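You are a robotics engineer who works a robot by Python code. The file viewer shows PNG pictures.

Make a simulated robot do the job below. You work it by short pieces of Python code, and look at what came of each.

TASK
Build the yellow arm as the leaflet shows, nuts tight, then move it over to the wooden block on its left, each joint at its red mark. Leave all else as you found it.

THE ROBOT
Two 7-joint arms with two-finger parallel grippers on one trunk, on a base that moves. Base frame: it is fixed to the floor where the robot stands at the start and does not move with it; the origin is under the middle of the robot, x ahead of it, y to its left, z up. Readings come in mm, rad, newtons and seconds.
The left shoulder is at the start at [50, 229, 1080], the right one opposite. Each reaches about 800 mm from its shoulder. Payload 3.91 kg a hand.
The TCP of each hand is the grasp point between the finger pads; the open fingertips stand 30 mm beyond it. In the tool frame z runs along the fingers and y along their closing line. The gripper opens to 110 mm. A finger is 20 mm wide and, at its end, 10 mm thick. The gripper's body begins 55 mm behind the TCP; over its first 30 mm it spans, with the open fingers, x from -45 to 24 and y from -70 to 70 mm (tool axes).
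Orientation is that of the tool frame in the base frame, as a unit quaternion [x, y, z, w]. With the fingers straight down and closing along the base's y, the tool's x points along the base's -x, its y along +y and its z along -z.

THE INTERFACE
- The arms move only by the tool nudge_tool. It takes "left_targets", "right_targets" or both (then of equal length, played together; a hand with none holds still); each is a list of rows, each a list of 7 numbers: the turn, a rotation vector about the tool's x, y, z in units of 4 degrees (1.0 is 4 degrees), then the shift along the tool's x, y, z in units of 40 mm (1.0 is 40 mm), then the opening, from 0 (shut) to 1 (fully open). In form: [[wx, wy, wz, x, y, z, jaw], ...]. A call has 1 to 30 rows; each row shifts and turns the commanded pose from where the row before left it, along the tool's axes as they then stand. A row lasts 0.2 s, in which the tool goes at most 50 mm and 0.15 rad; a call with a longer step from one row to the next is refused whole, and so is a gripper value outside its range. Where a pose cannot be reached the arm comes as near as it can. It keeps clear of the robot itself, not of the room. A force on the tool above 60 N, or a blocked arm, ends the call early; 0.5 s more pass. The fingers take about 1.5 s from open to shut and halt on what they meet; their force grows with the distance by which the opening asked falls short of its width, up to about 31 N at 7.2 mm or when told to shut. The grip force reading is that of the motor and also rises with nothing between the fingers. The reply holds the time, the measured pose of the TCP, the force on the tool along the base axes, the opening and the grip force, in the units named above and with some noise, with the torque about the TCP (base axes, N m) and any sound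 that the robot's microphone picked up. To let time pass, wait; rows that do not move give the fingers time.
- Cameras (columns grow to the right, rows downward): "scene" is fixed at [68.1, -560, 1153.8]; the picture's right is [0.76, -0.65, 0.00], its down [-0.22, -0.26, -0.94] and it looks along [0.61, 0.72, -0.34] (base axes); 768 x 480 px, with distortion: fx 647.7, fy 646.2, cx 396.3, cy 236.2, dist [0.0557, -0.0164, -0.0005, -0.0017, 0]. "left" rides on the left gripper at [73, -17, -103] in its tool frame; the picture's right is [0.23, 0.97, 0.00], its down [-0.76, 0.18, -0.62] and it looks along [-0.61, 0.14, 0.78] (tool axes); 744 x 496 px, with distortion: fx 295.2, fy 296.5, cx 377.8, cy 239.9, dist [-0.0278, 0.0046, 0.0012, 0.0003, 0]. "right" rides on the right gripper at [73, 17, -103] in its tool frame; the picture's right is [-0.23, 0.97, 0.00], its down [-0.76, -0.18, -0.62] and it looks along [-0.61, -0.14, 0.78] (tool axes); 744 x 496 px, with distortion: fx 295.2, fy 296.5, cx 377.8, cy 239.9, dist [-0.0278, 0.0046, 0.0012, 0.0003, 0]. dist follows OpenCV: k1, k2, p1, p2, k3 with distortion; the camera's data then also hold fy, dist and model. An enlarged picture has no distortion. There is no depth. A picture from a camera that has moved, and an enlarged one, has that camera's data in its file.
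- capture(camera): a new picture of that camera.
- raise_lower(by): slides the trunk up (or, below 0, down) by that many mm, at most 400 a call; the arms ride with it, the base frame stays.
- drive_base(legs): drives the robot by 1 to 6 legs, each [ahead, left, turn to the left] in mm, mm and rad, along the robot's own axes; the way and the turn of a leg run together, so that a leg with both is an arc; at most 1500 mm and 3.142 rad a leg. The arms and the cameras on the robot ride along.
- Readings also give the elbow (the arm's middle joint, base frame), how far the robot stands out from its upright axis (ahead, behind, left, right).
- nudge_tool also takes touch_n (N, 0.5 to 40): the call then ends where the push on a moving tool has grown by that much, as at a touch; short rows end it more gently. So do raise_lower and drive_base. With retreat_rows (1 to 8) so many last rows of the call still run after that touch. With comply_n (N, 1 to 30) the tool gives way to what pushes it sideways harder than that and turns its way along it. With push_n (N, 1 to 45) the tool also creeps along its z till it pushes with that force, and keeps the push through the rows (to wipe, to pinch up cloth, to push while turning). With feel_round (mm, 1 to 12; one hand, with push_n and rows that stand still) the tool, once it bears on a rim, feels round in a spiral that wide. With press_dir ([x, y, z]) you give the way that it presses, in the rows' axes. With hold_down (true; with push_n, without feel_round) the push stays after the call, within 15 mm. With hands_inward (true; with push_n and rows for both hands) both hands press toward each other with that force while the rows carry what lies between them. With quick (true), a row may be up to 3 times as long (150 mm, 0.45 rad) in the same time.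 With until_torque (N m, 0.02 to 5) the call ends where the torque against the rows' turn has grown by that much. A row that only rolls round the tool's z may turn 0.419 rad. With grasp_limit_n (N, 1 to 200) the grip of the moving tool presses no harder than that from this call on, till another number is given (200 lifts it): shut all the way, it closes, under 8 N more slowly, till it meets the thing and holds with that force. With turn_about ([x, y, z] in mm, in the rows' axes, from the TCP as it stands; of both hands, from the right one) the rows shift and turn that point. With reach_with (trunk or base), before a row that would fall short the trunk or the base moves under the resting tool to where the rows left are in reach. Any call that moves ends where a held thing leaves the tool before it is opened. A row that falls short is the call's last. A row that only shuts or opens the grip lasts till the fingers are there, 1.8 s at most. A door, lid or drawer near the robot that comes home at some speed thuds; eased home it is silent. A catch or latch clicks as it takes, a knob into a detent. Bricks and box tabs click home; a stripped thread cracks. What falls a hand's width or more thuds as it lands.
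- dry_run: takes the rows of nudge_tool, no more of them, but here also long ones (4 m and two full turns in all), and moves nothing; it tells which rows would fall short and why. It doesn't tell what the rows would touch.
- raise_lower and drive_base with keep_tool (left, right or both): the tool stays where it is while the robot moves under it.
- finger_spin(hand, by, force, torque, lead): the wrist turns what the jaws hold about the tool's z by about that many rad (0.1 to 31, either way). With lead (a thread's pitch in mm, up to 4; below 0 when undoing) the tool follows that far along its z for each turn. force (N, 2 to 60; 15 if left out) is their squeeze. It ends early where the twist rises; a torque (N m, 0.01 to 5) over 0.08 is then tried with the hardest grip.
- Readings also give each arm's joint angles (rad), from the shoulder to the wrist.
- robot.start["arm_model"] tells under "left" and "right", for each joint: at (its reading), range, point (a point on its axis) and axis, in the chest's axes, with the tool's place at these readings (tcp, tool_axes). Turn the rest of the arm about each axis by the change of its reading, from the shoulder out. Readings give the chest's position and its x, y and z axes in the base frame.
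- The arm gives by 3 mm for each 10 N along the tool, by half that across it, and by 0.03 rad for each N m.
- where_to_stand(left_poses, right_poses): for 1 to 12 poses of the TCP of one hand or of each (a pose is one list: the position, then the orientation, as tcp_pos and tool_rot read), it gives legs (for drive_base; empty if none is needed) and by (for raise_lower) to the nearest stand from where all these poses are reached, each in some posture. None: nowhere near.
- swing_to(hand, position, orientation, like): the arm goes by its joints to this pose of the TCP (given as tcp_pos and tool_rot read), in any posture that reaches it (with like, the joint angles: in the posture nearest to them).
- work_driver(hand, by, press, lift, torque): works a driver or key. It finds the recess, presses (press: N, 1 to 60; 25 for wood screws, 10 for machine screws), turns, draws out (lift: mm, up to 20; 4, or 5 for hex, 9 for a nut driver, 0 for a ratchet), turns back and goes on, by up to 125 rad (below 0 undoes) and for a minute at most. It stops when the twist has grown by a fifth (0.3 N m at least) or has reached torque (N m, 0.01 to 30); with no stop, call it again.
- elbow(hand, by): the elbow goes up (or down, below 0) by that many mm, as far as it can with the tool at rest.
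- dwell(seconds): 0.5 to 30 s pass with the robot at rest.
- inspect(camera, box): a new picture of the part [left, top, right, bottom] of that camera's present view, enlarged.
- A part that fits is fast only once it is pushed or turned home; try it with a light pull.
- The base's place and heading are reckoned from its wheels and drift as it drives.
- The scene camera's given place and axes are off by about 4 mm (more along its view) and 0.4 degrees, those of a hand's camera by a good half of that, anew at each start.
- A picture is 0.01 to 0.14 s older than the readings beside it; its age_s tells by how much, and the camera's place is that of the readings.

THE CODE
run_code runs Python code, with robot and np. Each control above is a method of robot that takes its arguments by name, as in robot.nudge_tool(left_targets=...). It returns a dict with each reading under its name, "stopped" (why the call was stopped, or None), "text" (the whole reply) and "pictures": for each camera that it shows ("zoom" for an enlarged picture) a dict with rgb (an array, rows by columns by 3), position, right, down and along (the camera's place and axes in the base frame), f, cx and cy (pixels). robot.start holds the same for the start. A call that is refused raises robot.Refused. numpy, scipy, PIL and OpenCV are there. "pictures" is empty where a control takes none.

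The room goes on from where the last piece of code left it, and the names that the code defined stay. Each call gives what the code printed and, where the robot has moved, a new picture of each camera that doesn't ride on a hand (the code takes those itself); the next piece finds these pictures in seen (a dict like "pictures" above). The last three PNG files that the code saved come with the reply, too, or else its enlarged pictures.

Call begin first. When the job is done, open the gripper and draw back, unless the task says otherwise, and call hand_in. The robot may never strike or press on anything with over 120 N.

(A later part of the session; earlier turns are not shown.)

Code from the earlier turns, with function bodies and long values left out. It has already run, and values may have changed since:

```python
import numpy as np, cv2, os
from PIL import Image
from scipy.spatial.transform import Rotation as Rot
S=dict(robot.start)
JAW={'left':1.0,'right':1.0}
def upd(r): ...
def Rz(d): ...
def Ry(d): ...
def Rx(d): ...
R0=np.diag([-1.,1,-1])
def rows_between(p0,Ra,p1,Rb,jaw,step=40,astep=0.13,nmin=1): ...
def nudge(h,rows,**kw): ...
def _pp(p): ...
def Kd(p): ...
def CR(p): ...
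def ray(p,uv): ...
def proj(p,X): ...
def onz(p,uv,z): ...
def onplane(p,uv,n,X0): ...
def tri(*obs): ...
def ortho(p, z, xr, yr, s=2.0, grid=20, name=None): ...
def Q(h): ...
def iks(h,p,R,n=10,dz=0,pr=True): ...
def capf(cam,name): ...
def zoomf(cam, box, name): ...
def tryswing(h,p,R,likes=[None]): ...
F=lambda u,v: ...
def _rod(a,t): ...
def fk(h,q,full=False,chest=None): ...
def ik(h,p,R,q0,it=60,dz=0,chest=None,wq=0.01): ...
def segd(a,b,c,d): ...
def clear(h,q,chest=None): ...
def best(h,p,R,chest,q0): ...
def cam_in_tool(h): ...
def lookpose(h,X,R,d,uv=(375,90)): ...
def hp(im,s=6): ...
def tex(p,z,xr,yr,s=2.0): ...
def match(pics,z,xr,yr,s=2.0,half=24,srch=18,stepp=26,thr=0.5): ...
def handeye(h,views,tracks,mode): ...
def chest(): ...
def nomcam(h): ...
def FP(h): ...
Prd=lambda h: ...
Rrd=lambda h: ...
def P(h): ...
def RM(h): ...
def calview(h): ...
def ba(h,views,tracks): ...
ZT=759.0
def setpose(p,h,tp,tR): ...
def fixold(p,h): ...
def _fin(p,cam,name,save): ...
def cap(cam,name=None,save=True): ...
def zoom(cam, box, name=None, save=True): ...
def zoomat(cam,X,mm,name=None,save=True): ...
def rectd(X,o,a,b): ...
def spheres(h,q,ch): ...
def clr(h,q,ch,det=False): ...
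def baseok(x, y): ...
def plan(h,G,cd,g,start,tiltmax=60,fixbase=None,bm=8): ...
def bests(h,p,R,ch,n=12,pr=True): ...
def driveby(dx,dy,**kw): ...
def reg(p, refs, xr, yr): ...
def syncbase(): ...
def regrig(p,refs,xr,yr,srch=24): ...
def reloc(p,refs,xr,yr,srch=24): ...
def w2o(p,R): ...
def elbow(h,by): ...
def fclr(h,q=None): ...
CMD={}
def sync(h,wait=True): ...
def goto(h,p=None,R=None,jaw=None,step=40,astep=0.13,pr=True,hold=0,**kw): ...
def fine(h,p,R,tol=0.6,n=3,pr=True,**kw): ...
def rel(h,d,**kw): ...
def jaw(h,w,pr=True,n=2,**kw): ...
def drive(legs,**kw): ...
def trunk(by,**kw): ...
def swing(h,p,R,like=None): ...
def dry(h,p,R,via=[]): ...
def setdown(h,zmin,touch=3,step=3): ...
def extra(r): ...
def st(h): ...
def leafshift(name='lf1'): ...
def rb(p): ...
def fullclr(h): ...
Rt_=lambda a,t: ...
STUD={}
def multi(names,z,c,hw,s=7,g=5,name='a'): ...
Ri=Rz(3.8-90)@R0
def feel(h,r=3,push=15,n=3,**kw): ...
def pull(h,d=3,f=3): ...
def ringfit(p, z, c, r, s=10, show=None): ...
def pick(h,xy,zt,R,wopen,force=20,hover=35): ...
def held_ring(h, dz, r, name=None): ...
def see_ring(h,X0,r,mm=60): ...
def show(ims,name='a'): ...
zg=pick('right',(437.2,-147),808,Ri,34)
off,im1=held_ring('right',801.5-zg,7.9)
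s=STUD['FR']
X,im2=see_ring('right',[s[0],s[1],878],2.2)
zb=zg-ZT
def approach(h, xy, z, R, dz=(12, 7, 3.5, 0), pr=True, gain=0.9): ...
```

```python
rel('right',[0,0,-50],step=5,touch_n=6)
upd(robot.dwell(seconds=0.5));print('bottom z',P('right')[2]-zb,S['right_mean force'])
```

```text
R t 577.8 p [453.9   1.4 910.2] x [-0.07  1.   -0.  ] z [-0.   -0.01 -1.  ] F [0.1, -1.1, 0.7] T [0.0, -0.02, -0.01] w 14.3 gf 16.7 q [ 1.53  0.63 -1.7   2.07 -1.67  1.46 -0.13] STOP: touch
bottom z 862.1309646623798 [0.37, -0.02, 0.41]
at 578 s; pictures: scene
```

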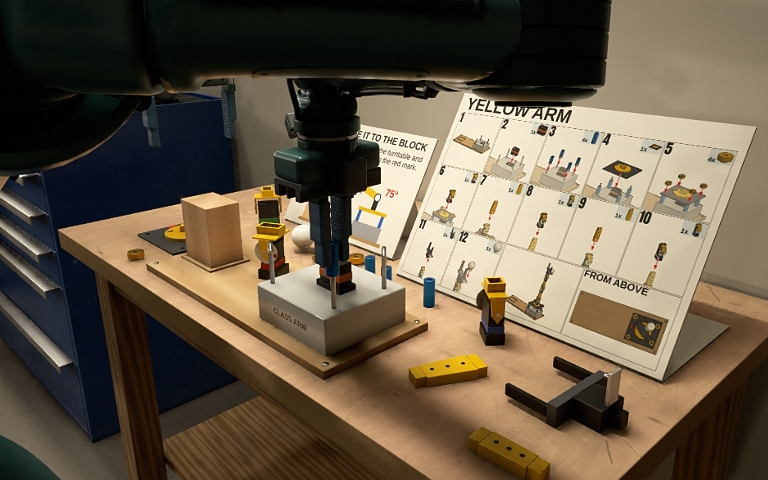

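```python
zoomat('scene',[454,2,865],100,'b')
rel('right',[0,0,-12],step=2,touch_n=6)
upd(robot.dwell(seconds=0.5));print('bottom z',P('right')[2]-zb,S['right_mean force'])
zoomat('right',[454,2,865],80,'a');
```

```text
R t 579.5 p [454.1   1.6 910.5] x [-0.07  1.   -0.  ] z [-0. -0. -1.] F [-0.4, -0.6, 0.5] T [0.0, -0.01, 0.02] w 14.3 gf 17.2 q [ 1.53  0.63 -1.7   2.07 -1.67  1.46 -0.13] STOP: touch
bottom z 862.4190214133498 [0.01, 0.05, 0.35]
at 580 s; pictures: scene, b.png, a.png
```

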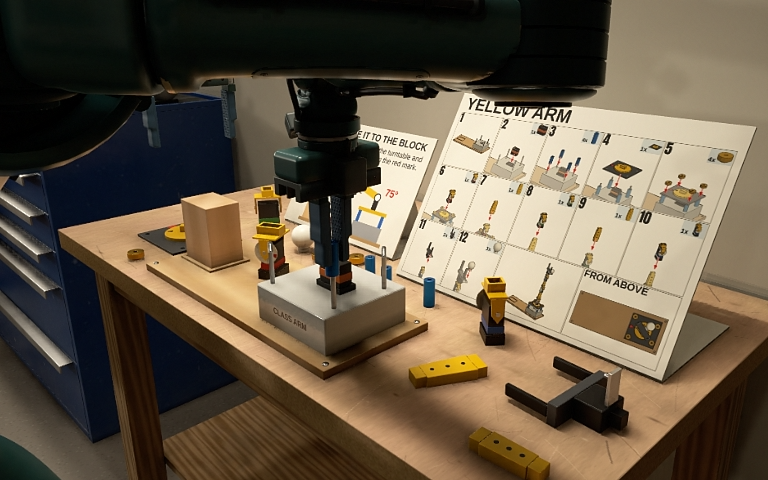

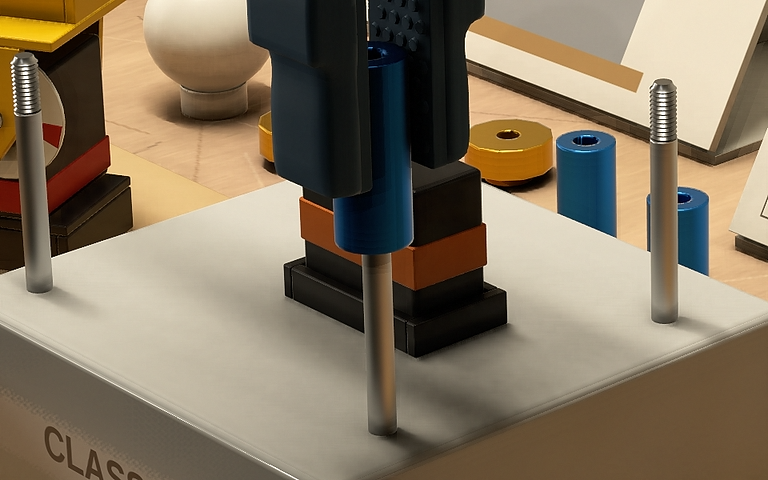

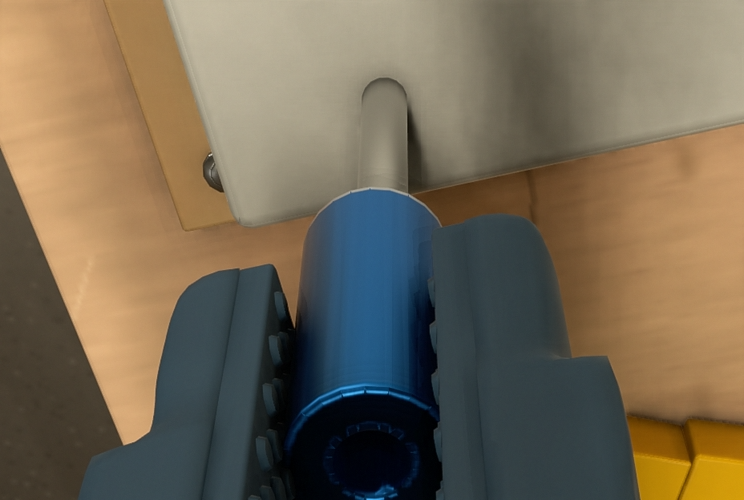

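```python
feel('right',1.5,6)
print('bottom z',P('right')[2]-zb)
zoomat('scene',[454,2,850],100,'b');
```

```text
R t 587.1 p [453.9   2.  867.4] x [-0.07  1.   -0.  ] z [-0.01 -0.   -1.  ] F [-0.6, -0.7, -0.5] T [0.01, -0.01, 0.01] w 14.3 gf 17.3 q [ 1.45  0.62 -1.75  2.04 -1.77  1.4  -0.14] STOP: stopped in row 3 (right hand): it sank and bears again, or is held from two sides; the commanded pose is now the measured one the right tool went since the first touch: [0.3, 0.6, -42.9]
   mean [0.09, -0.63, 2.38]
bottom z 819.3350252857043
at 587 s; pictures: scene, b.png
```

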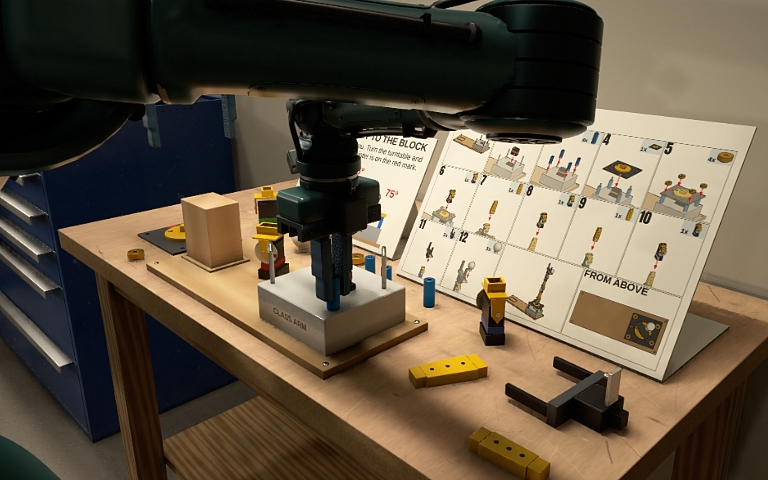

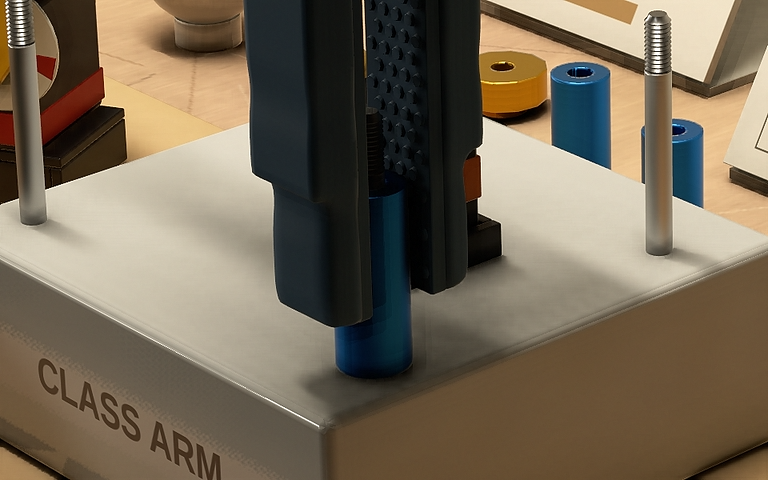

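```python
def put_spacer(h,xy,key,R):
    s=STUD[key]
    goto(h,[xy[0],xy[1],940],R,jaw=34/110,pr=False);goto(h,[xy[0],xy[1],870],R,pr=False);sync(h)
    X,im0=see_ring(h,[xy[0],xy[1],801.5],7.9,70);print('spacer',X)
    zg=pick(h,X,808,R,34);zb=zg-ZT
    rel(h,[0,0,60],step=15,pr=False);sync(h)
    off,im1=held_ring(h,801.5-zg,7.9);print('held offset',off)
    goto(h,[xy[0],xy[1],955],R,pr=False)
    goto(h,[s[0],s[1],878+zb+27],R,pr=False);sync(h)
    X,im2=see_ring(h,[s[0],s[1],878],2.2);print('stud',X,s)
    show([im0,im1,im2])
    t=0.6*X+0.4*s-off
    approach(h,t,878+zb+2,R)
    rel(h,[0,0,-66],step=2.5,touch_n=3,pr=False)
    for i in range(3):
        zb_=P(h)[2]-zb;print('bottom z',round(zb_,1))
        if zb_<823: break
        feel(h,2.5 if zb_>870 else 1.5,6)
    return P(h)[2]-zb,t
def release(h,w,up=70):
    jaw(h,w,pr=False);rel(h,[0,0,up],step=15,pr=False)
release('right',32,80)
print(put_spacer('right',(626,30),'BR',Ri))
zoomat('scene',[500,50,850],170,'b');
```

```text
spacer [631.45  29.05 801.5 ]
R t 598.4 p [631.8  29.  807.3] x [-0.06  1.    0.  ] z [-0.  0. -1.] F [0.1, -0.4, 0.0] T [0.03, 0.01, 0.03] w 14.9 gf 20.4 q [ 1.36  0.27 -1.73  1.12 -1.67  1.29 -0.7 ]
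held offset [0.45 0.65 0.  ]
stud [534.16   7.5  878.  ] [534.21   7.65 878.26]
approach errs [[-0.2, 0.3, -0.4], [0.4, 0.1, 1.6], [-0.1, 0.1, -1.0], [-0.1, 0.7, -0.2]] rot [-0.   -0.05  0.05]
bottom z 877.6
R t 611.1 p [534.2   7.8 912.7] x [-0.07  1.    0.  ] z [-0.  0. -1.] F [0.2, 0.6, 0.5] T [0.01, 0.0, 0.02] w 14.9 gf 20.3 q [ 1.52  0.55 -1.66  1.76 -1.63  1.47 -0.37] STOP: stopped in row 3 (right hand): it sank and bears again, or is held from two sides; the commanded pose is now the measured one the right tool went since the first touch: [0.3, 1.3, -13.0]
   mean [-0.04, -0.35, 4.22]
bottom z 864.4
R t 617.5 p [534.9   8.9 870.3] x [-0.07  1.   -0.  ] z [ 0. -0. -1.] F [-0.8, -0.5, -0.3] T [0.01, -0.03, 0.01] w 14.9 gf 20.5 q [ 1.45  0.53 -1.7   1.72 -1.71  1.4  -0.37] STOP: stopped in row 3 (right hand): it sank and bears again, or is held from two sides; the commanded pose is now the measured one the right tool went since the first touch: [0.5, 0.8, -43.0]
   mean [-0.24, -0.36, 2.13]
bottom z 822.0
(np.float64(822.010678581684), array([533.73,   6.91, 878.1 ]))
at 618 s; pictures: scene, a.png, b.png
```

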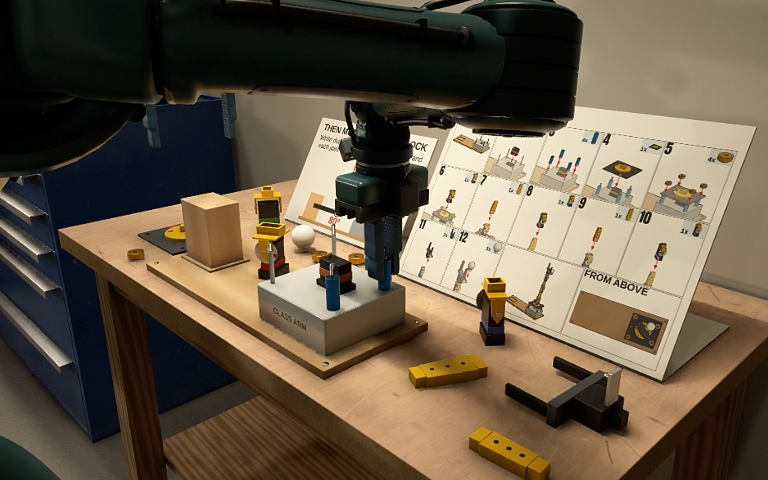

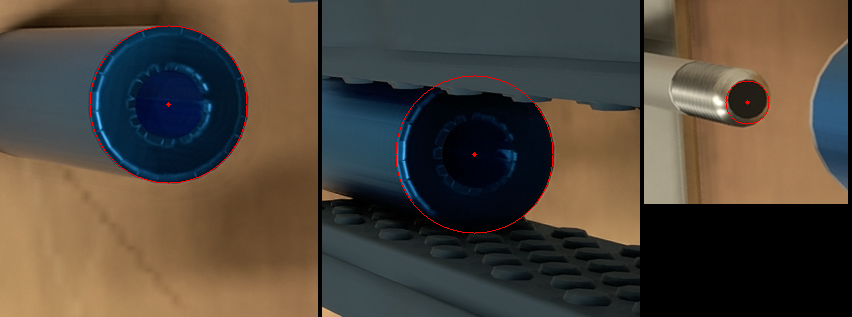

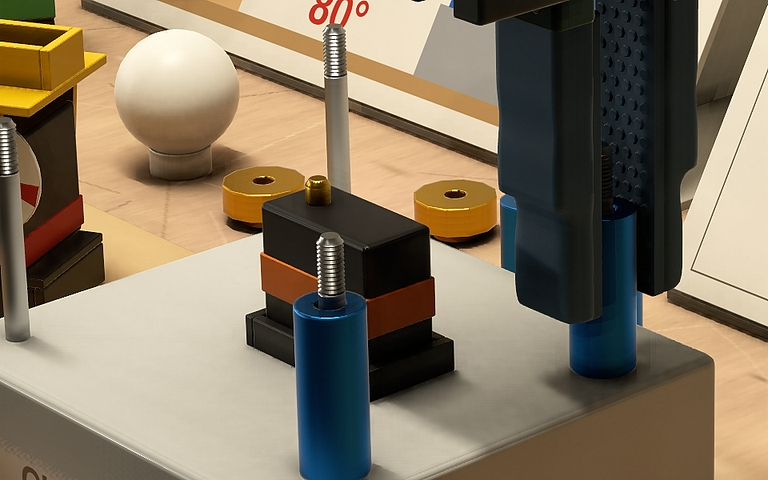

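```python
release('right',32,80)
print(put_spacer('right',(611,96),'FL',Ri))
zoomat('scene',[480,70,850],190,'b');
```

```text
spacer [614.45 101.25 801.5 ]
R t 628.6 p [614.2 100.  808.9] x [-0.07  1.   -0.  ] z [ 0.01 -0.   -1.  ] F [-0.4, 0.4, 0.4] T [-0.01, 0.02, 0.04] w 14.2 gf 17.3 q [ 1.34  0.11 -1.7   1.05 -1.71  1.32 -0.61]
held offset [0.25 2.95 0.  ]
stud [436.72 112.76 878.  ] [436.87 111.21 876.68]
approach errs [[-0.2, 0.4, -0.3], [-0.3, 0.4, -0.0], [-0.1, 0.7, 1.4], [0.1, -0.9, 0.1]] rot [-0.12 -0.07  0.02]
bottom z 864.0
R t 646.0 p [437.1 109.3 870.7] x [-0.07  1.    0.01] z [-0.01  0.01 -1.  ] F [-0.5, -0.7, -0.4] T [-0.01, 0.01, -0.01] w 14.2 gf 16.6 q [ 1.42  0.27 -1.72  1.86 -1.75  1.42  0.03] STOP: stopped in row 3 (right hand): it sank and bears again, or is held from two sides; the commanded pose is now the measured one the right tool went since the first touch: [1.2, -0.9, -43.0]
   mean [-0.1, -0.5, 2.79]
bottom z 820.8
(np.float64(820.7807775947158), array([436.53, 109.19, 877.47]))
at 646 s; pictures: scene, a.png, b.png
```

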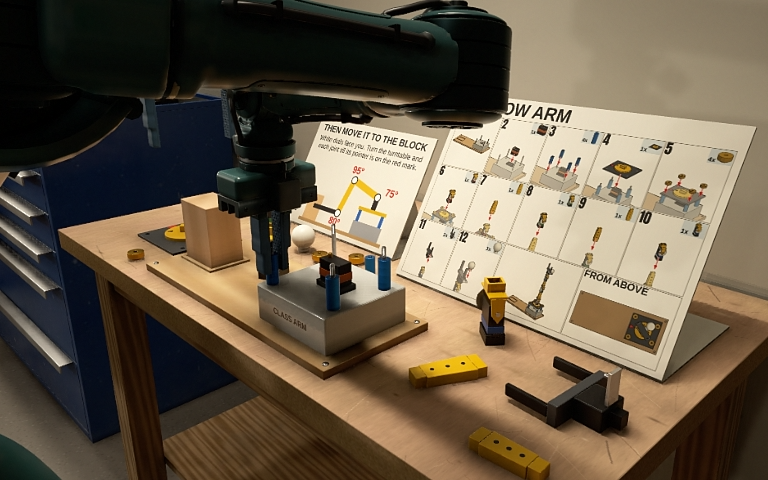

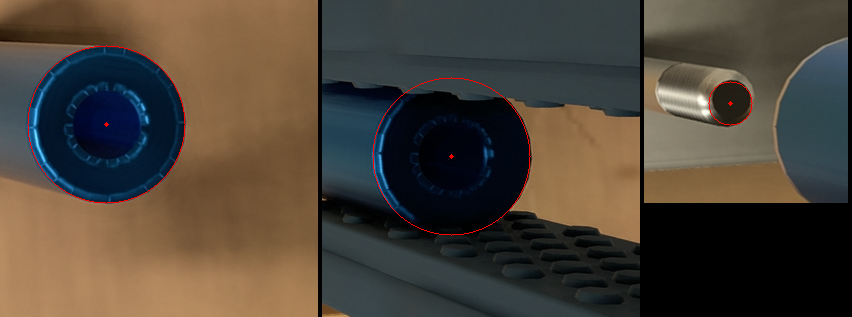

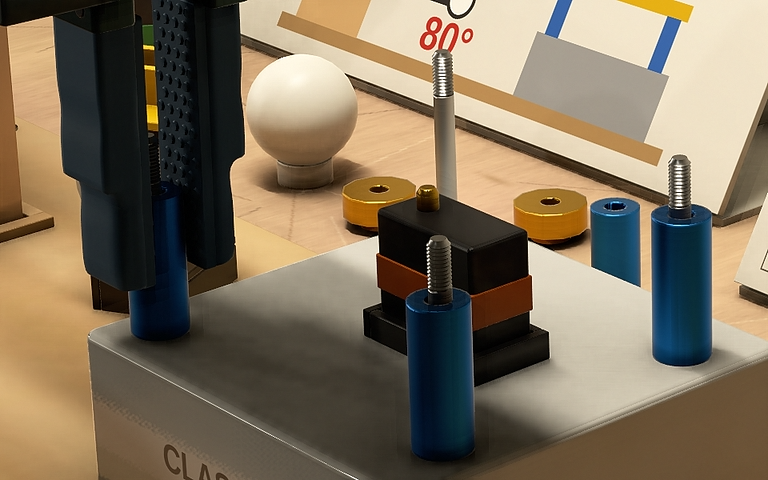

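```python
release('right',32,80)
print(put_spacer('right',(621,149),'BL',Ri))
zoomat('scene',[500,70,850],190,'b');
```

```text
spacer [621.35 148.35 801.5 ]
R t 656.0 p [621.8 147.6 807.8] x [-0.07  1.   -0.  ] z [-0. -0. -1.] F [0.9, -0.3, -1.1] T [0.0, 0.04, 0.0] w 15.2 gf 19.3 q [ 1.32 -0.09 -1.69  0.78 -1.68  1.32 -0.68]
held offset [0.35 1.35 0.  ]
stud [536.56 118.2  878.  ] [536.91 118.05 878.18]
approach errs [[-0.5, -1.2, -1.2], [1.4, -0.8, 0.0], [-1.3, 1.4, 0.7], [0.6, -0.1, 0.1]] rot [0.04 0.01 0.08]
bottom z 866.9
R t 670.8 p [536.4 117.8 870.2] x [-0.07  1.   -0.  ] z [ 0. -0. -1.] F [0.2, 0.4, 0.3] T [0.01, 0.0, 0.02] w 15.2 gf 19.6 q [ 1.43  0.2  -1.68  1.47 -1.7   1.43 -0.29] STOP: stopped in row 3 (right hand): it sank and bears again, or is held from two sides; the commanded pose is now the measured one the right tool went since the first touch: [0.3, 0.3, -43.0]
   mean [0.16, 0.2, 1.59]
bottom z 821.5
(np.float64(821.4581570636844), array([536.35, 116.79, 878.07]))
at 671 s; pictures: scene, a.png, b.png
```

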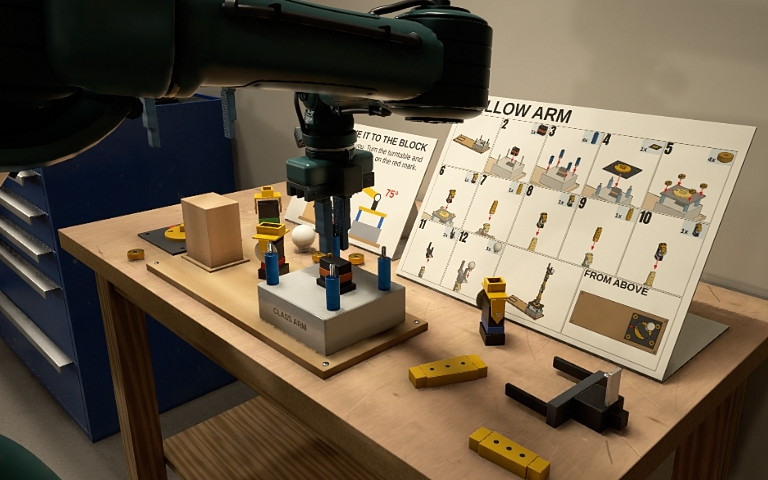

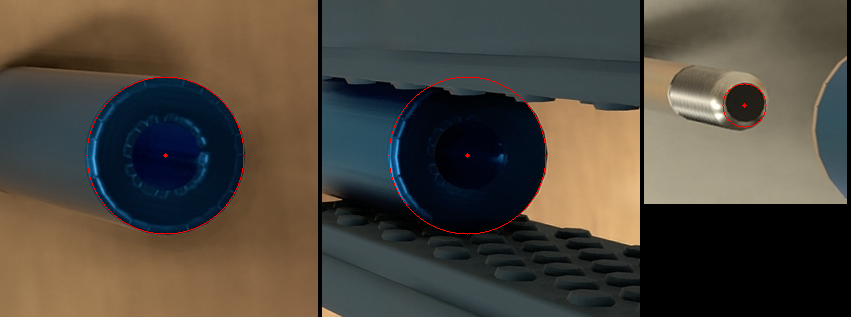

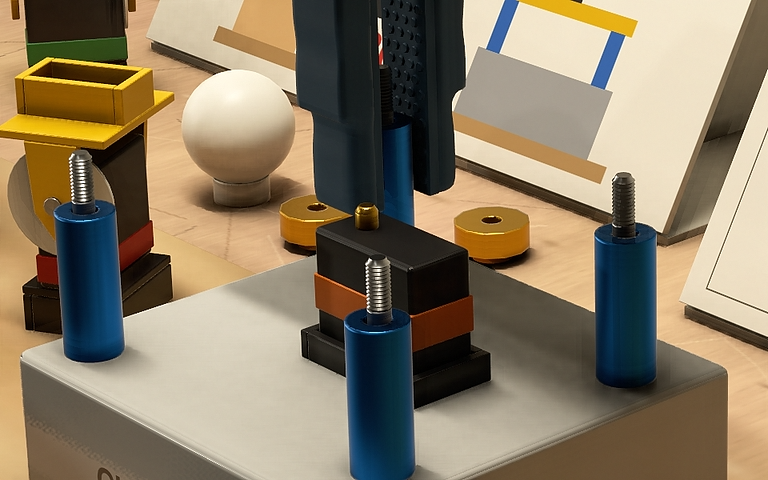

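```python
release('right',32,100)
goto('right',[450,-260,1020],Ri)
X=[497,510,770]
for nm,R,d in [('t1',Rz(90)@R0,260),('t2',Ry(-8)@Rz(0)@R0,260),('t3',Ry(-8)@Rz(180)@R0,260)]:
    p=lookpose('left',X,R,d,(375,95));p[2]=max(p[2],925)
    goto('left',p,R,jaw=1.0);sync('left');zoomat('left',X,250,nm)
```

```text
R t 675.9 p [ 451.4 -260.7 1015.6] x [-0.07  1.   -0.  ] z [ 0. -0. -1.] F [-0.3, -0.3, 0.1] T [-0.03, 0.03, 0.0] w 32.0 gf 0.0 q [ 1.61  1.45 -1.43  2.12 -1.47  1.72 -0.91]
L t 677.2 p [489.9 528.9 924.4] x [-0.01 -1.    0.  ] z [ 0. -0. -1.] F [-0.3, -0.4, -0.5] T [0.02, -0.02, 0.01] w 109.7 gf 0.1 q [ 1.73  1.29 -1.89  1.72 -1.55  1.4  -1.22]
L t 680.7 p [493.3 517.9 922.7] x [-0.99 -0.   -0.14] z [ 0.14 -0.   -0.99] F [-0.3, -0.6, -0.4] T [-0.01, -0.01, -0.04] w 109.7 gf 0.1 q [ 1.69  1.35 -1.84  1.83 -1.64  1.29 -2.71]
L t 687.0 p [458.6 500.8 920.8] x [0.99 0.   0.14] z [ 0.14  0.   -0.99] F [0.3, -0.1, -0.5] T [-0.02, 0.0, -0.04] w 109.7 gf 0.2 q [ 1.51  1.45 -1.67  1.99 -1.72  1.3   0.51]
at 688 s; pictures: scene, t1.png, t2.png, t3.png
```

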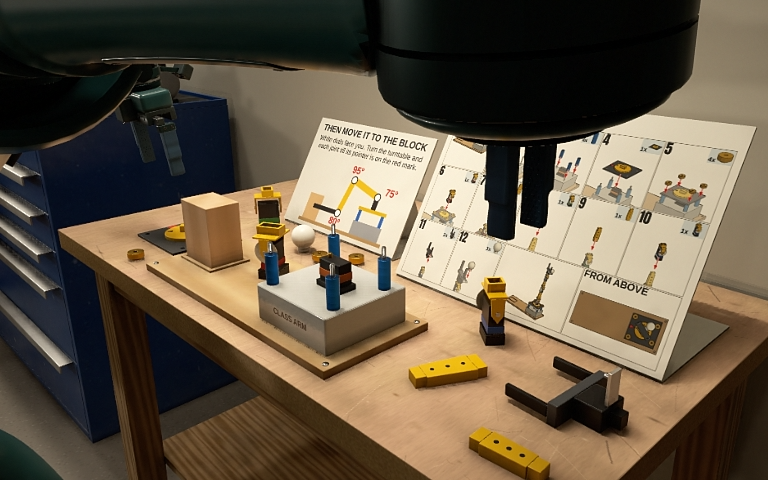

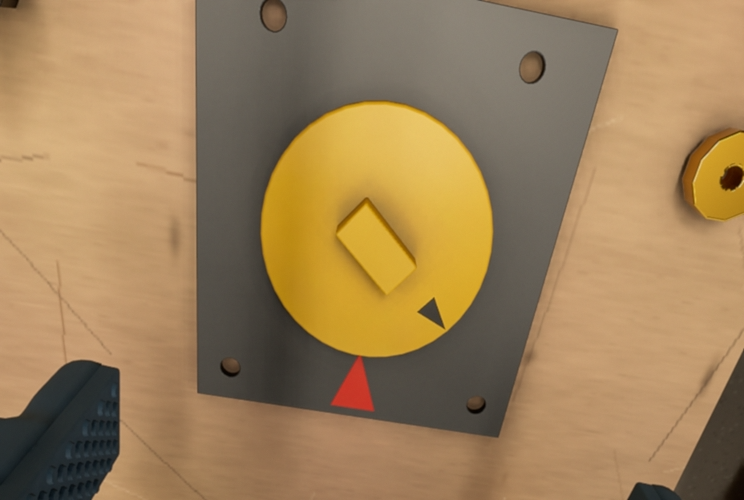

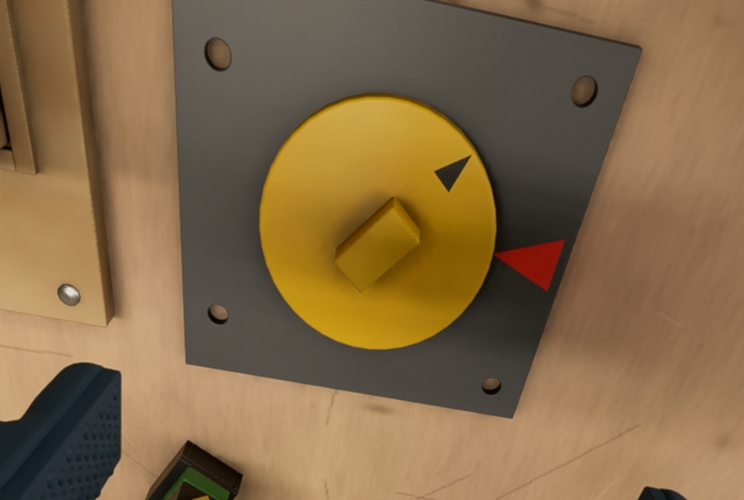

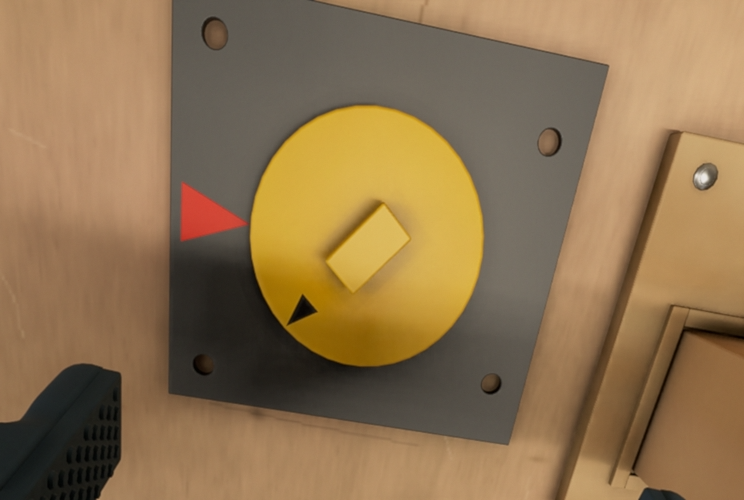

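```python
HOLE={}
for k,o in {'BR':[(273,14),(218,314),(549,142)],'FR':[(532,67),(218,54),(491,383)],'BL':[(231,366),(491,385),(215,33)],'FL':[(476,404),(583,91),(204,364)]}.items():
    HOLE[k],e=tri(*zip(['t1','t2','t3'],o));print(k,HOLE[k],e)
print('ptr tip',tri(('t1',(445,329)),('t2',(472,154)),('t3',(286,326))),'mark tip',tri(('t1',(360,355)),('t2',(494,255)),('t3',(249,224))))
print('tenon c',tri(('t1',(416,266)),('t2',(395,204)),('t3',(352,293))),tri(('t1',(336,235)),('t2',(361,292)),('t3',(411,240))))
def rigid(A,B):
    A=np.array(A)[:,:2];B=np.array(B)[:,:2];a=A-A.mean(0);b=B-B.mean(0)
    th=np.arctan2((a[:,0]*b[:,1]-a[:,1]*b[:,0]).sum(),(a*b).sum());R=Rz(np.degrees(th))[:2,:2];t=B.mean(0)-R@A.mean(0)
    return np.degrees(th),t,(A@R.T+t-B).round(2)
K4=['FL','FR','BR','BL']
print(rigid([HOLE[k] for k in K4],[STUD[k] for k in K4]))
multi(['t1','t2','t3'],780,(497,511),(25,25),8)
```

```text
BR [538.84 458.75 764.37] [0.36 0.21 0.41]
FR [458.96 453.4  763.06] [0.37 0.06 0.41]
BL [541.9  569.42 762.87] [0.99 0.67 0.49]
FL [441.64 563.14 762.19] [0.68 0.41 0.62]
ptr tip (array([463.89, 534.34, 770.47]), array([0.78, 0.45, 0.75])) mark tip (array([492.72, 552.45, 765.65]), array([0.56, 0.52, 0.36]))
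tenon c (array([481.04, 513.62, 779.25]), array([0.69, 0.55, 0.57])) (array([504.7 , 504.48, 800.46]), array([4.86, 4.65, 5.51]))
(np.float64(0.21096068317244826), array([  -2.77, -453.14]), array([[-0.07,  0.41],
       [-0.21, -0.58],
       [ 0.17, -0.06],
       [ 0.11,  0.23]]))
at 688 s; pictures: a.png
```

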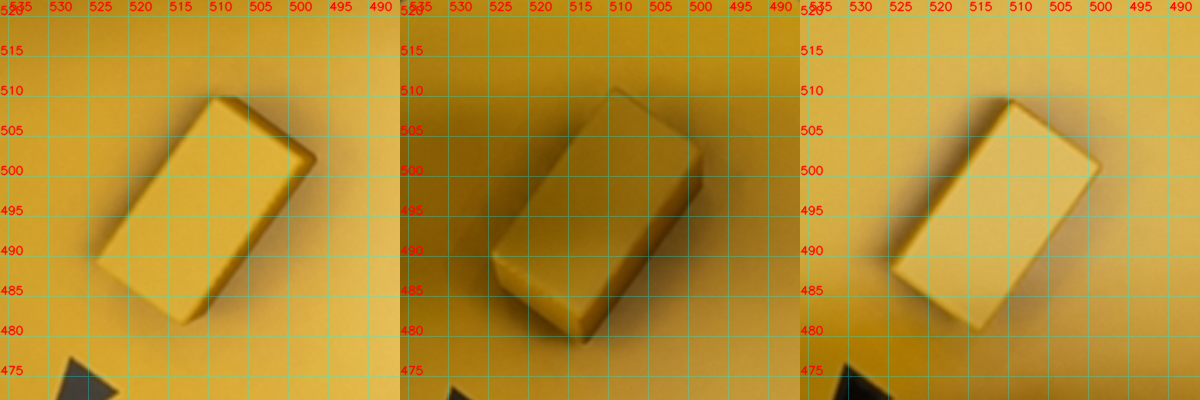

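```python
Rp=Rz(143.8)@R0
goto('left',[495.6,511.4,900],Rp,jaw=32/110)
goto('left',[495.6,511.4,835],Rp,step=20);sync('left')
approach('left',(495.6,511.4),812,Rp,dz=(12,6,0))
rel('left',[0,0,-10.5],step=3,touch_n=4,hold=1)
jaw('left',0,grasp_limit_n=200,n=3)
zg=P('left')[2]
rel('left',[0,0,20],step=5,hold=3);print(S['left_mean force'])
cap('left','a');
```

```text
L t 689.0 p [495.2 510.7 899.8] x [ 0.8  -0.59  0.  ] z [ 0.  0. -1.] F [-0.1, 0.0, -0.3] T [-0.02, -0.02, 0.0] w 32.5 gf 0.1 q [ 1.48  1.26 -1.67  1.72 -1.63  1.4  -0.22]
L t 690.4 p [495.4 511.7 833.3] x [ 0.81 -0.59  0.  ] z [ 0. -0. -1.] F [-1.2, 0.2, 0.2] T [0.03, 0.0, 0.01] w 32.5 gf 0.1 q [ 1.35  1.21 -1.71  1.65 -1.68  1.23 -0.22]
approach errs [[-0.0, -0.8, 0.2], [-0.6, 1.6, -1.3], [-0.0, 0.4, 1.3]] rot [-0.27 -0.24  0.11]
L t 694.1 p [494.6 512.2 801.7] x [ 0.81 -0.59 -0.01] z [-0.01  0.01 -1.  ] F [0.3, 0.1, 0.9] T [-0.03, 0.0, -0.01] w 32.5 gf 0.0 q [ 1.35  1.17 -1.8   1.6  -1.68  1.14 -0.22]
L t 695.3 p [494.9 512.5 801.4] x [ 0.81 -0.59 -0.01] z [-0.01  0.   -1.  ] F [-0.4, -1.2, 1.9] T [-0.05, -0.01, -0.01] w 13.3 gf 30.8 q [ 1.35  1.17 -1.8   1.59 -1.68  1.14 -0.23]
L t 696.8 p [495.3 512.4 821.6] x [ 0.81 -0.59 -0.01] z [-0.    0.01 -1.  ] F [0.2, 1.3, -1.2] T [-0.03, -0.01, 0.01] w 13.3 gf 30.9 q [ 1.38  1.19 -1.78  1.63 -1.67  1.19 -0.22]
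[0.21, 0.13, -1.14]
at 697 s; pictures: scene, a.png
```

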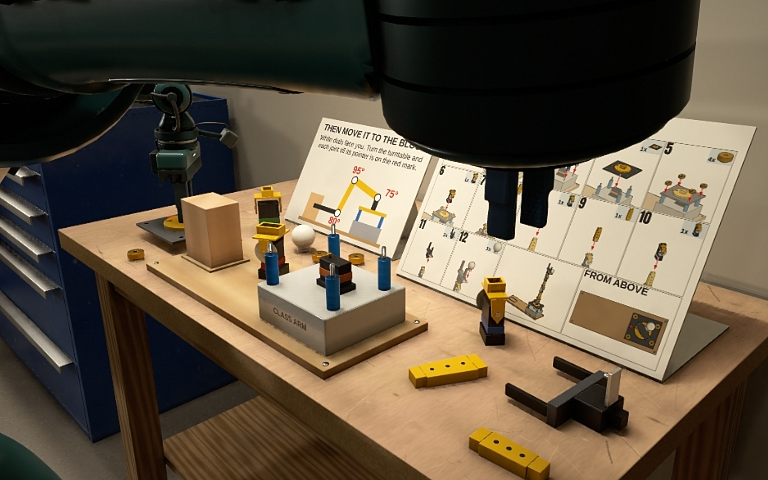

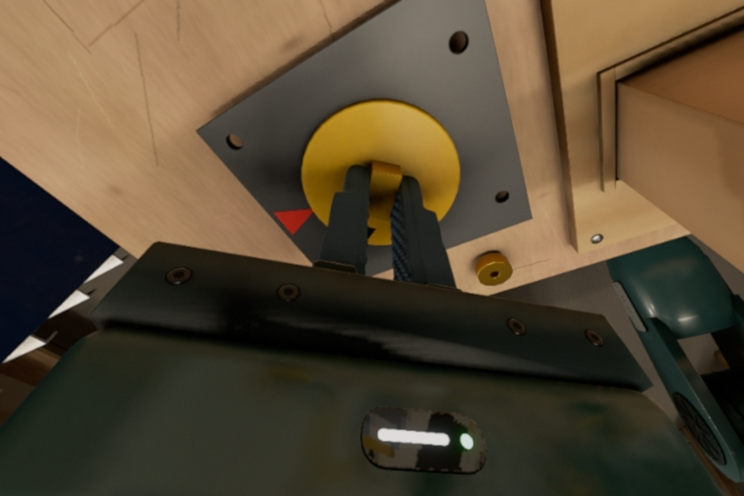

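```python
rel('left',[0,0,140],step=15,hold=1)
goto('left',[492,300,960],Rp,step=25);sync('left')
def plate_holes(dz=-38.4):
    out={};ims=[];c=np.mean([HOLE[k] for k in K4],0)
    for k in ['BL','BR','FR']:
        X0=P('left')+(HOLE[k]-c)*[1,1,0]+[0,0,dz]
        X,im=see_ring('left',X0,3.7,50);out[k]=X;ims.append(im)
    return out,ims
H,ims=plate_holes();show(ims)
for k in H: print(k,H[k]-P('left'))
print([ (np.linalg.norm((H[a]-H[b])[:2]).round(1),np.linalg.norm((STUD[a]-STUD[b])[:2]).round(1)) for a,b in [('BL','BR'),('BR','FR'),('BL','FR')]])
print(rigid([H[k] for k in H],[STUD[k] for k in H]));st('left')
```

```text
L t 699.2 p [493.6 512.7 961.3] x [ 0.81 -0.59 -0.01] z [-0.01  0.01 -1.  ] F [0.3, -0.4, -1.4] T [0.01, 0.03, 0.01] w 13.3 gf 30.7 q [ 1.6   1.28 -1.61  1.74 -1.57  1.56 -0.23]
L t 701.5 p [491.  300.6 963.8] x [ 0.81 -0.59  0.  ] z [ 0.  0. -1.] F [-0.9, -0.7, -0.6] T [0.05, -0.06, 0.02] w 13.3 gf 30.7 q [ 1.61  0.86 -1.63  1.97 -1.56  1.54  0.42]
BL [ 48.11  56.09 -38.4 ]
BR [ 45.36 -52.98 -38.4 ]
FR [-36.73 -59.03 -38.4 ]
[(np.float64(109.1), np.float64(110.4)), (np.float64(82.3), np.float64(79.6)), (np.float64(143.0), np.float64(141.8))]
(np.float64(0.4260525613897771), array([   0.88, -243.51]), array([[ 0.35, -0.36],
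       [ 1.1 ,  0.95],
       [-1.45, -0.59]]))
L t 702.0 p [490.9 301.1 963.5] x [ 0.81 -0.59  0.  ] z [ 0.  0. -1.] F [0.8, 0.1, -1.7] T [-0.01, 0.05, 0.01] w 13.3 gf 30.9 q [ 1.61  0.86 -1.63  1.97 -1.56  1.54  0.42]
at 702 s; pictures: scene, a.png
```

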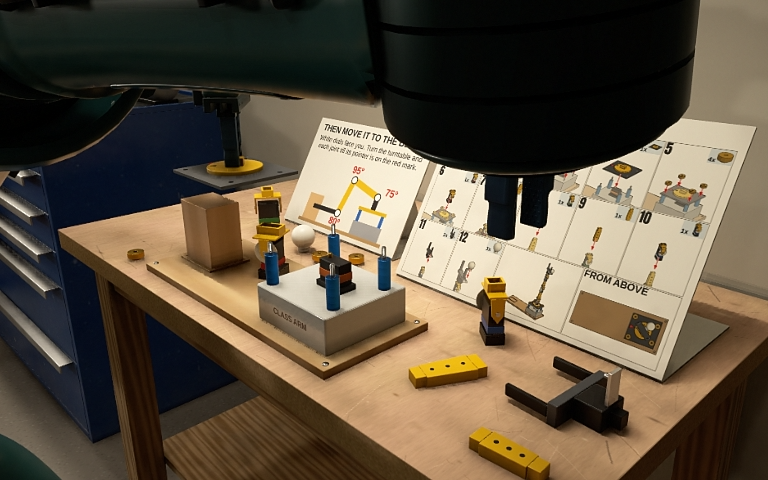

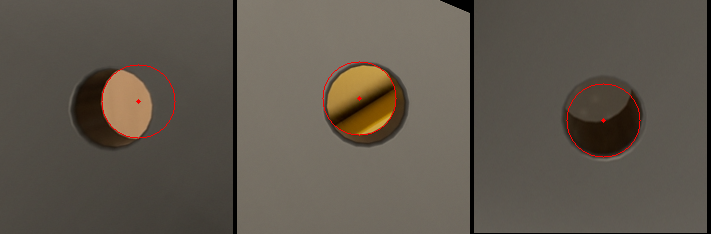

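```python
goto('left',[489.5,60.6,960],Rp,step=25);sync('left')
approach('left',(489.5,60.6),923,Rp)
ims=[]
for k in ['BL','BR','FR']:
    p=zoomat('left',STUD[k],50);s=STUD[k]
    zt=P('left')[2]-36
    a=ortho(p,zt,(s[0]-10,s[0]+10),(s[1]-10,s[1]+10),14,5);ims.append(a)
show(ims);zoomat('scene',[490,60,875],190,'b');
```

```text
L t 704.4 p [489.3  59.4 959.3] x [ 0.81 -0.59  0.  ] z [ 0.  0. -1.] F [0.2, -0.1, -1.2] T [-0.03, 0.02, -0.01] w 13.3 gf 31.1 q [ 1.6   0.13 -1.62  1.62 -1.55  1.52  0.8 ]
approach errs [[-0.5, 0.1, 0.8], [-1.4, -0.1, -1.0], [0.5, 0.3, 0.4], [0.3, 0.5, -0.4]] rot [-0.05  0.07 -0.05]
at 707 s; pictures: scene, a.png, b.png
```

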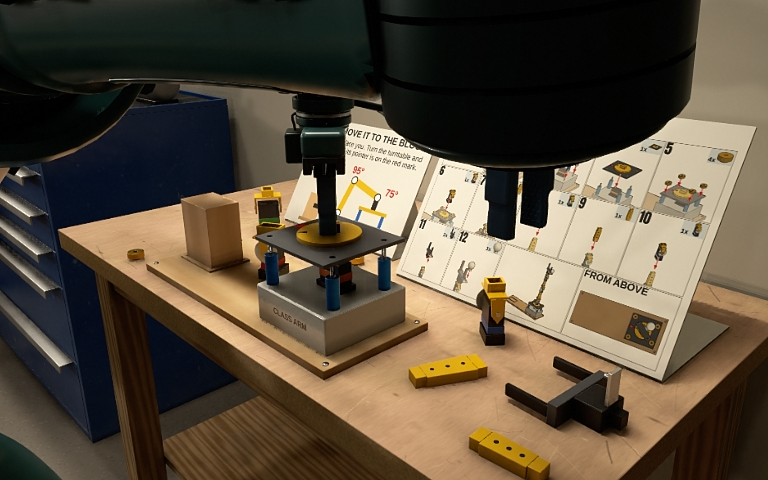

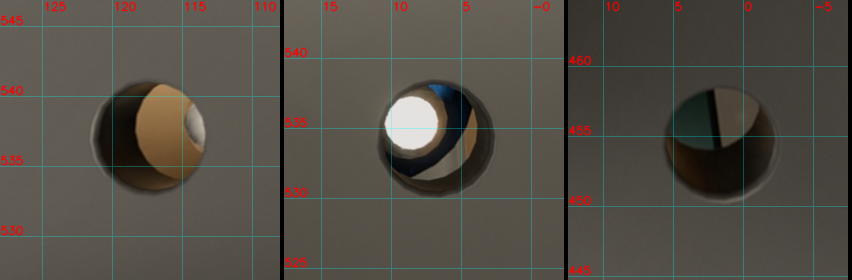

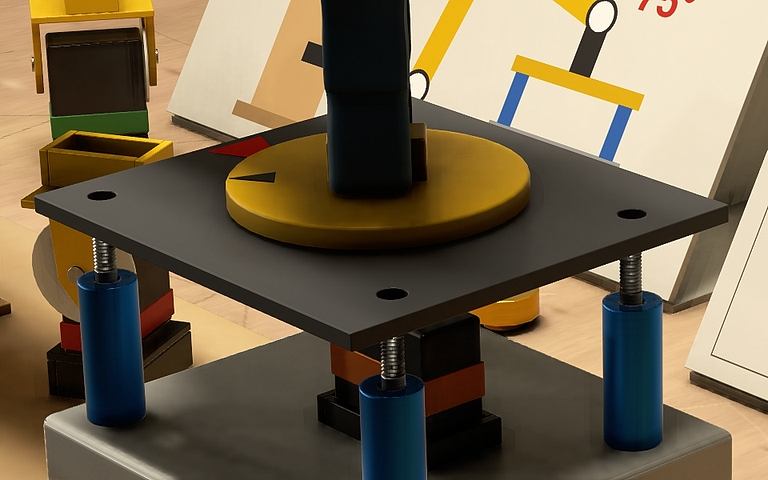

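```python
rel('left',[0,0,-24],step=2,touch_n=4)
upd(robot.dwell(seconds=0.5));print(P('left'),S['left_mean force'])
zoomat('scene',[490,60,865],190,'b');
```

```text
L t 710.2 p [489.   59.5 904. ] x [ 0.81 -0.59 -0.  ] z [-0.  0. -1.] F [1.4, 0.6, 0.5] T [0.02, -0.03, 0.01] w 13.3 gf 31.2 q [ 1.51  0.12 -1.7   1.59 -1.63  1.45  0.8 ] STOP: touch
[490.03  60.71 903.89] [0.0, 0.27, -0.4]
at 711 s; pictures: scene, b.png
```

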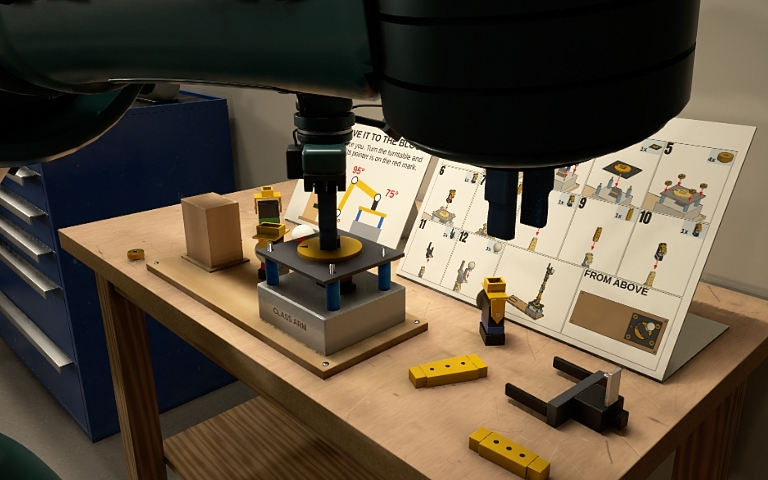

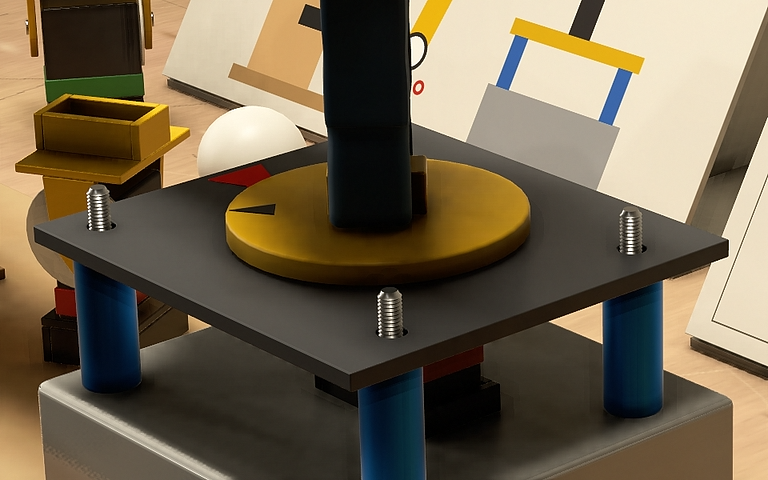

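```python
def press(h,f,n=8,**kw):
    z0=P(h);res=nudge(h,[[0,0,0,0,0,0,float(JAW[h])]]*n,push_n=f,**kw);CMD[h]=FP(h);st(h);print('   moved',(P(h)-z0).round(1),'mean',S.get(h+'_mean force'));return res
press('left',12)
sync('left');print(S['left_mean force'])
release('left',32,90)
sync('left')
zoomat('left',[490,60,870],200,'a');
```

```text
L t 712.4 p [490.6  60.2 903.5] x [ 0.81 -0.59 -0.01] z [-0.  0. -1.] F [-2.3, 2.1, 11.8] T [0.08, 0.08, 0.0] w 13.3 gf 31.1 q [ 1.51  0.12 -1.7   1.59 -1.63  1.45  0.79]
   moved [ 0.6 -0.5 -0.4] mean [-0.62, 1.58, 9.63]
[-0.54, 1.53, 10.59]
at 716 s; pictures: scene, a.png
```

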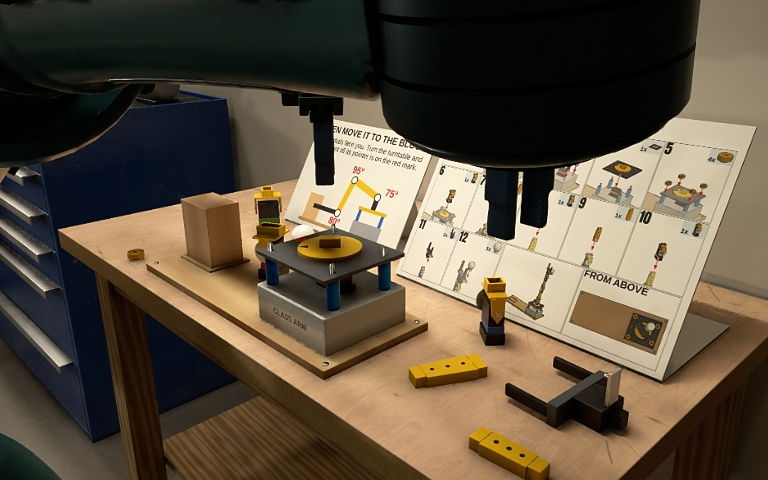

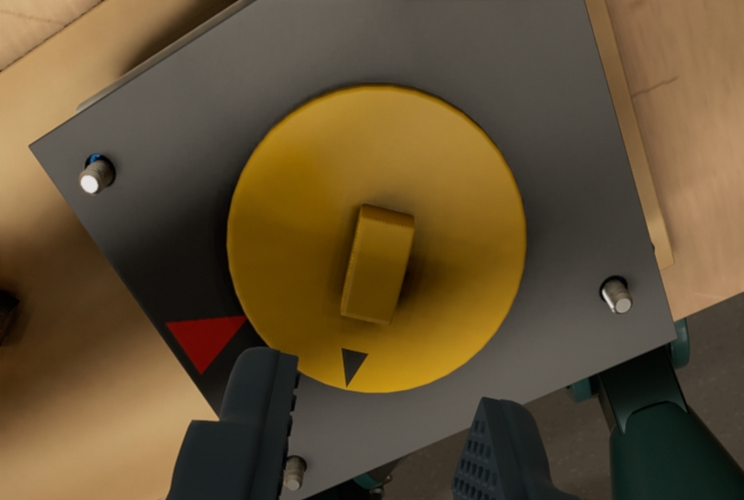

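```python
def nut_flats(p,X):
    s=10;hw=16;im=ortho(p,X[2],(X[0]-hw,X[0]+hw),(X[1]-hw,X[1]+hw),s,0).astype(np.float32)
    g=cv2.GaussianBlur(im,(0,0),1.5);gx=cv2.Sobel(g,cv2.CV_32F,1,0);gy=cv2.Sobel(g,cv2.CV_32F,0,1)
    m=(gx**2+gy**2);k=m.argmax(2)[...,None];gx=np.take_along_axis(gx,k,2)[...,0];gy=np.take_along_axis(gy,k,2)[...,0]
    v,u=np.mgrid[:im.shape[0],:im.shape[1]];r=np.hypot(u-hw*s,v-hw*s)/s;w=np.hypot(gx,gy)*((r>11.5)&(r<13.8))
    a=np.arctan2(-gx,-gy);z=(w*np.exp(12j*a)).sum();return np.degrees(np.angle(z))/12
def get_nut(h,xy,yaw0):
    R=Rz(yaw0)@R0
    goto(h,[xy[0],xy[1],950],R,jaw=40/110,pr=False);goto(h,[xy[0],xy[1],850],R,pr=False,step=25);sync(h)
    p=zoomat(h,[xy[0],xy[1],771],70);X,im0,sc=ringfit(p,771,xy,12.6);fl=nut_flats(p,X)
    cd=yaw0+90;d=(fl-cd+15)%30-15;R=Rz(yaw0+d)@R0;print('nut',X,'flat',round(fl,1),'yaw',round(yaw0+d,1))
    approach(h,X,803,R,dz=(14,7,0))
    goto(h,CMD[h][0]*[1,1,0]+[0,0,CMD[h][0][2]+793.5-P(h)[2]],step=3,touch_n=4,hold=1,pr=False)
    jaw(h,0,grasp_limit_n=20,n=3);zg=P(h)[2]
    rel(h,[0,0,50],step=12,pr=False);sync(h)
    off,im1=held_ring(h,771.5-zg,3.5);print('held',off)
    return zg,off,R,[im0,im1]
def over_stud(h,key,zg,off,R,ims):
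    s=STUD[key];zb=zg-ZT
    p=P(h);goto(h,[p[0],p[1],960],R,pr=False);goto(h,[s[0],s[1],960],R,pr=False)
    goto(h,[s[0],s[1],878+zb+34],R,pr=False);sync(h)
    X,im2=see_ring(h,[s[0],s[1],878],2.2);print('stud',X,s);show(ims+[im2])
    t=0.5*X+0.5*s-off if np.linalg.norm((X-s)[:2])<2 else s-off
    approach(h,t,878+zb+2.5,R)
    rel(h,[0,0,-14],step=1.5,touch_n=3);print('nut bottom z',round(P(h)[2]-zb,1))
zg,off,Rn,ims=get_nut('left',(388,465),90)
over_stud('left','FL',zg,off,Rn,ims)
zoomat('scene',STUD['FL'],70,'b');
```

```text
nut [386.55 466.85 771.  ] flat 4.3 yaw 94.3
approach errs [[2.0, 0.0, 0.5], [-0.4, -0.7, -0.1], [-0.9, -0.3, -2.0]] rot [ 0.15  0.02 -0.08]
L t 725.8 p [386.9 467.2 793.5] x [ 0.08 -1.   -0.  ] z [-0.  0. -1.] F [-0.4, 0.5, -0.8] T [-0.02, 0.01, 0.02] w 23.3 gf 18.2 q [ 1.31  1.39 -1.9   2.05 -1.91  1.09 -0.79]
held [-0.45  0.85  0.  ]
stud [436.32 111.06 878.  ] [436.87 111.21 876.68]
approach errs [[1.8, -0.6, 0.3], [0.3, -0.8, 0.4], [-0.4, 0.5, -0.7], [0.8, 0.0, 0.1]] rot [-0.15  0.14 -0.03]
L t 736.7 p [435.2 110.  910.7] x [ 0.08 -1.   -0.  ] z [ 0.  0. -1.] F [0.1, 0.3, 0.9] T [0.02, 0.02, 0.03] w 23.3 gf 18.1 q [ 1.48  0.31 -1.67  1.93 -1.7   1.48  0.08] STOP: touch
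nut bottom z 876.2
at 737 s; pictures: scene, a.png, b.png
```

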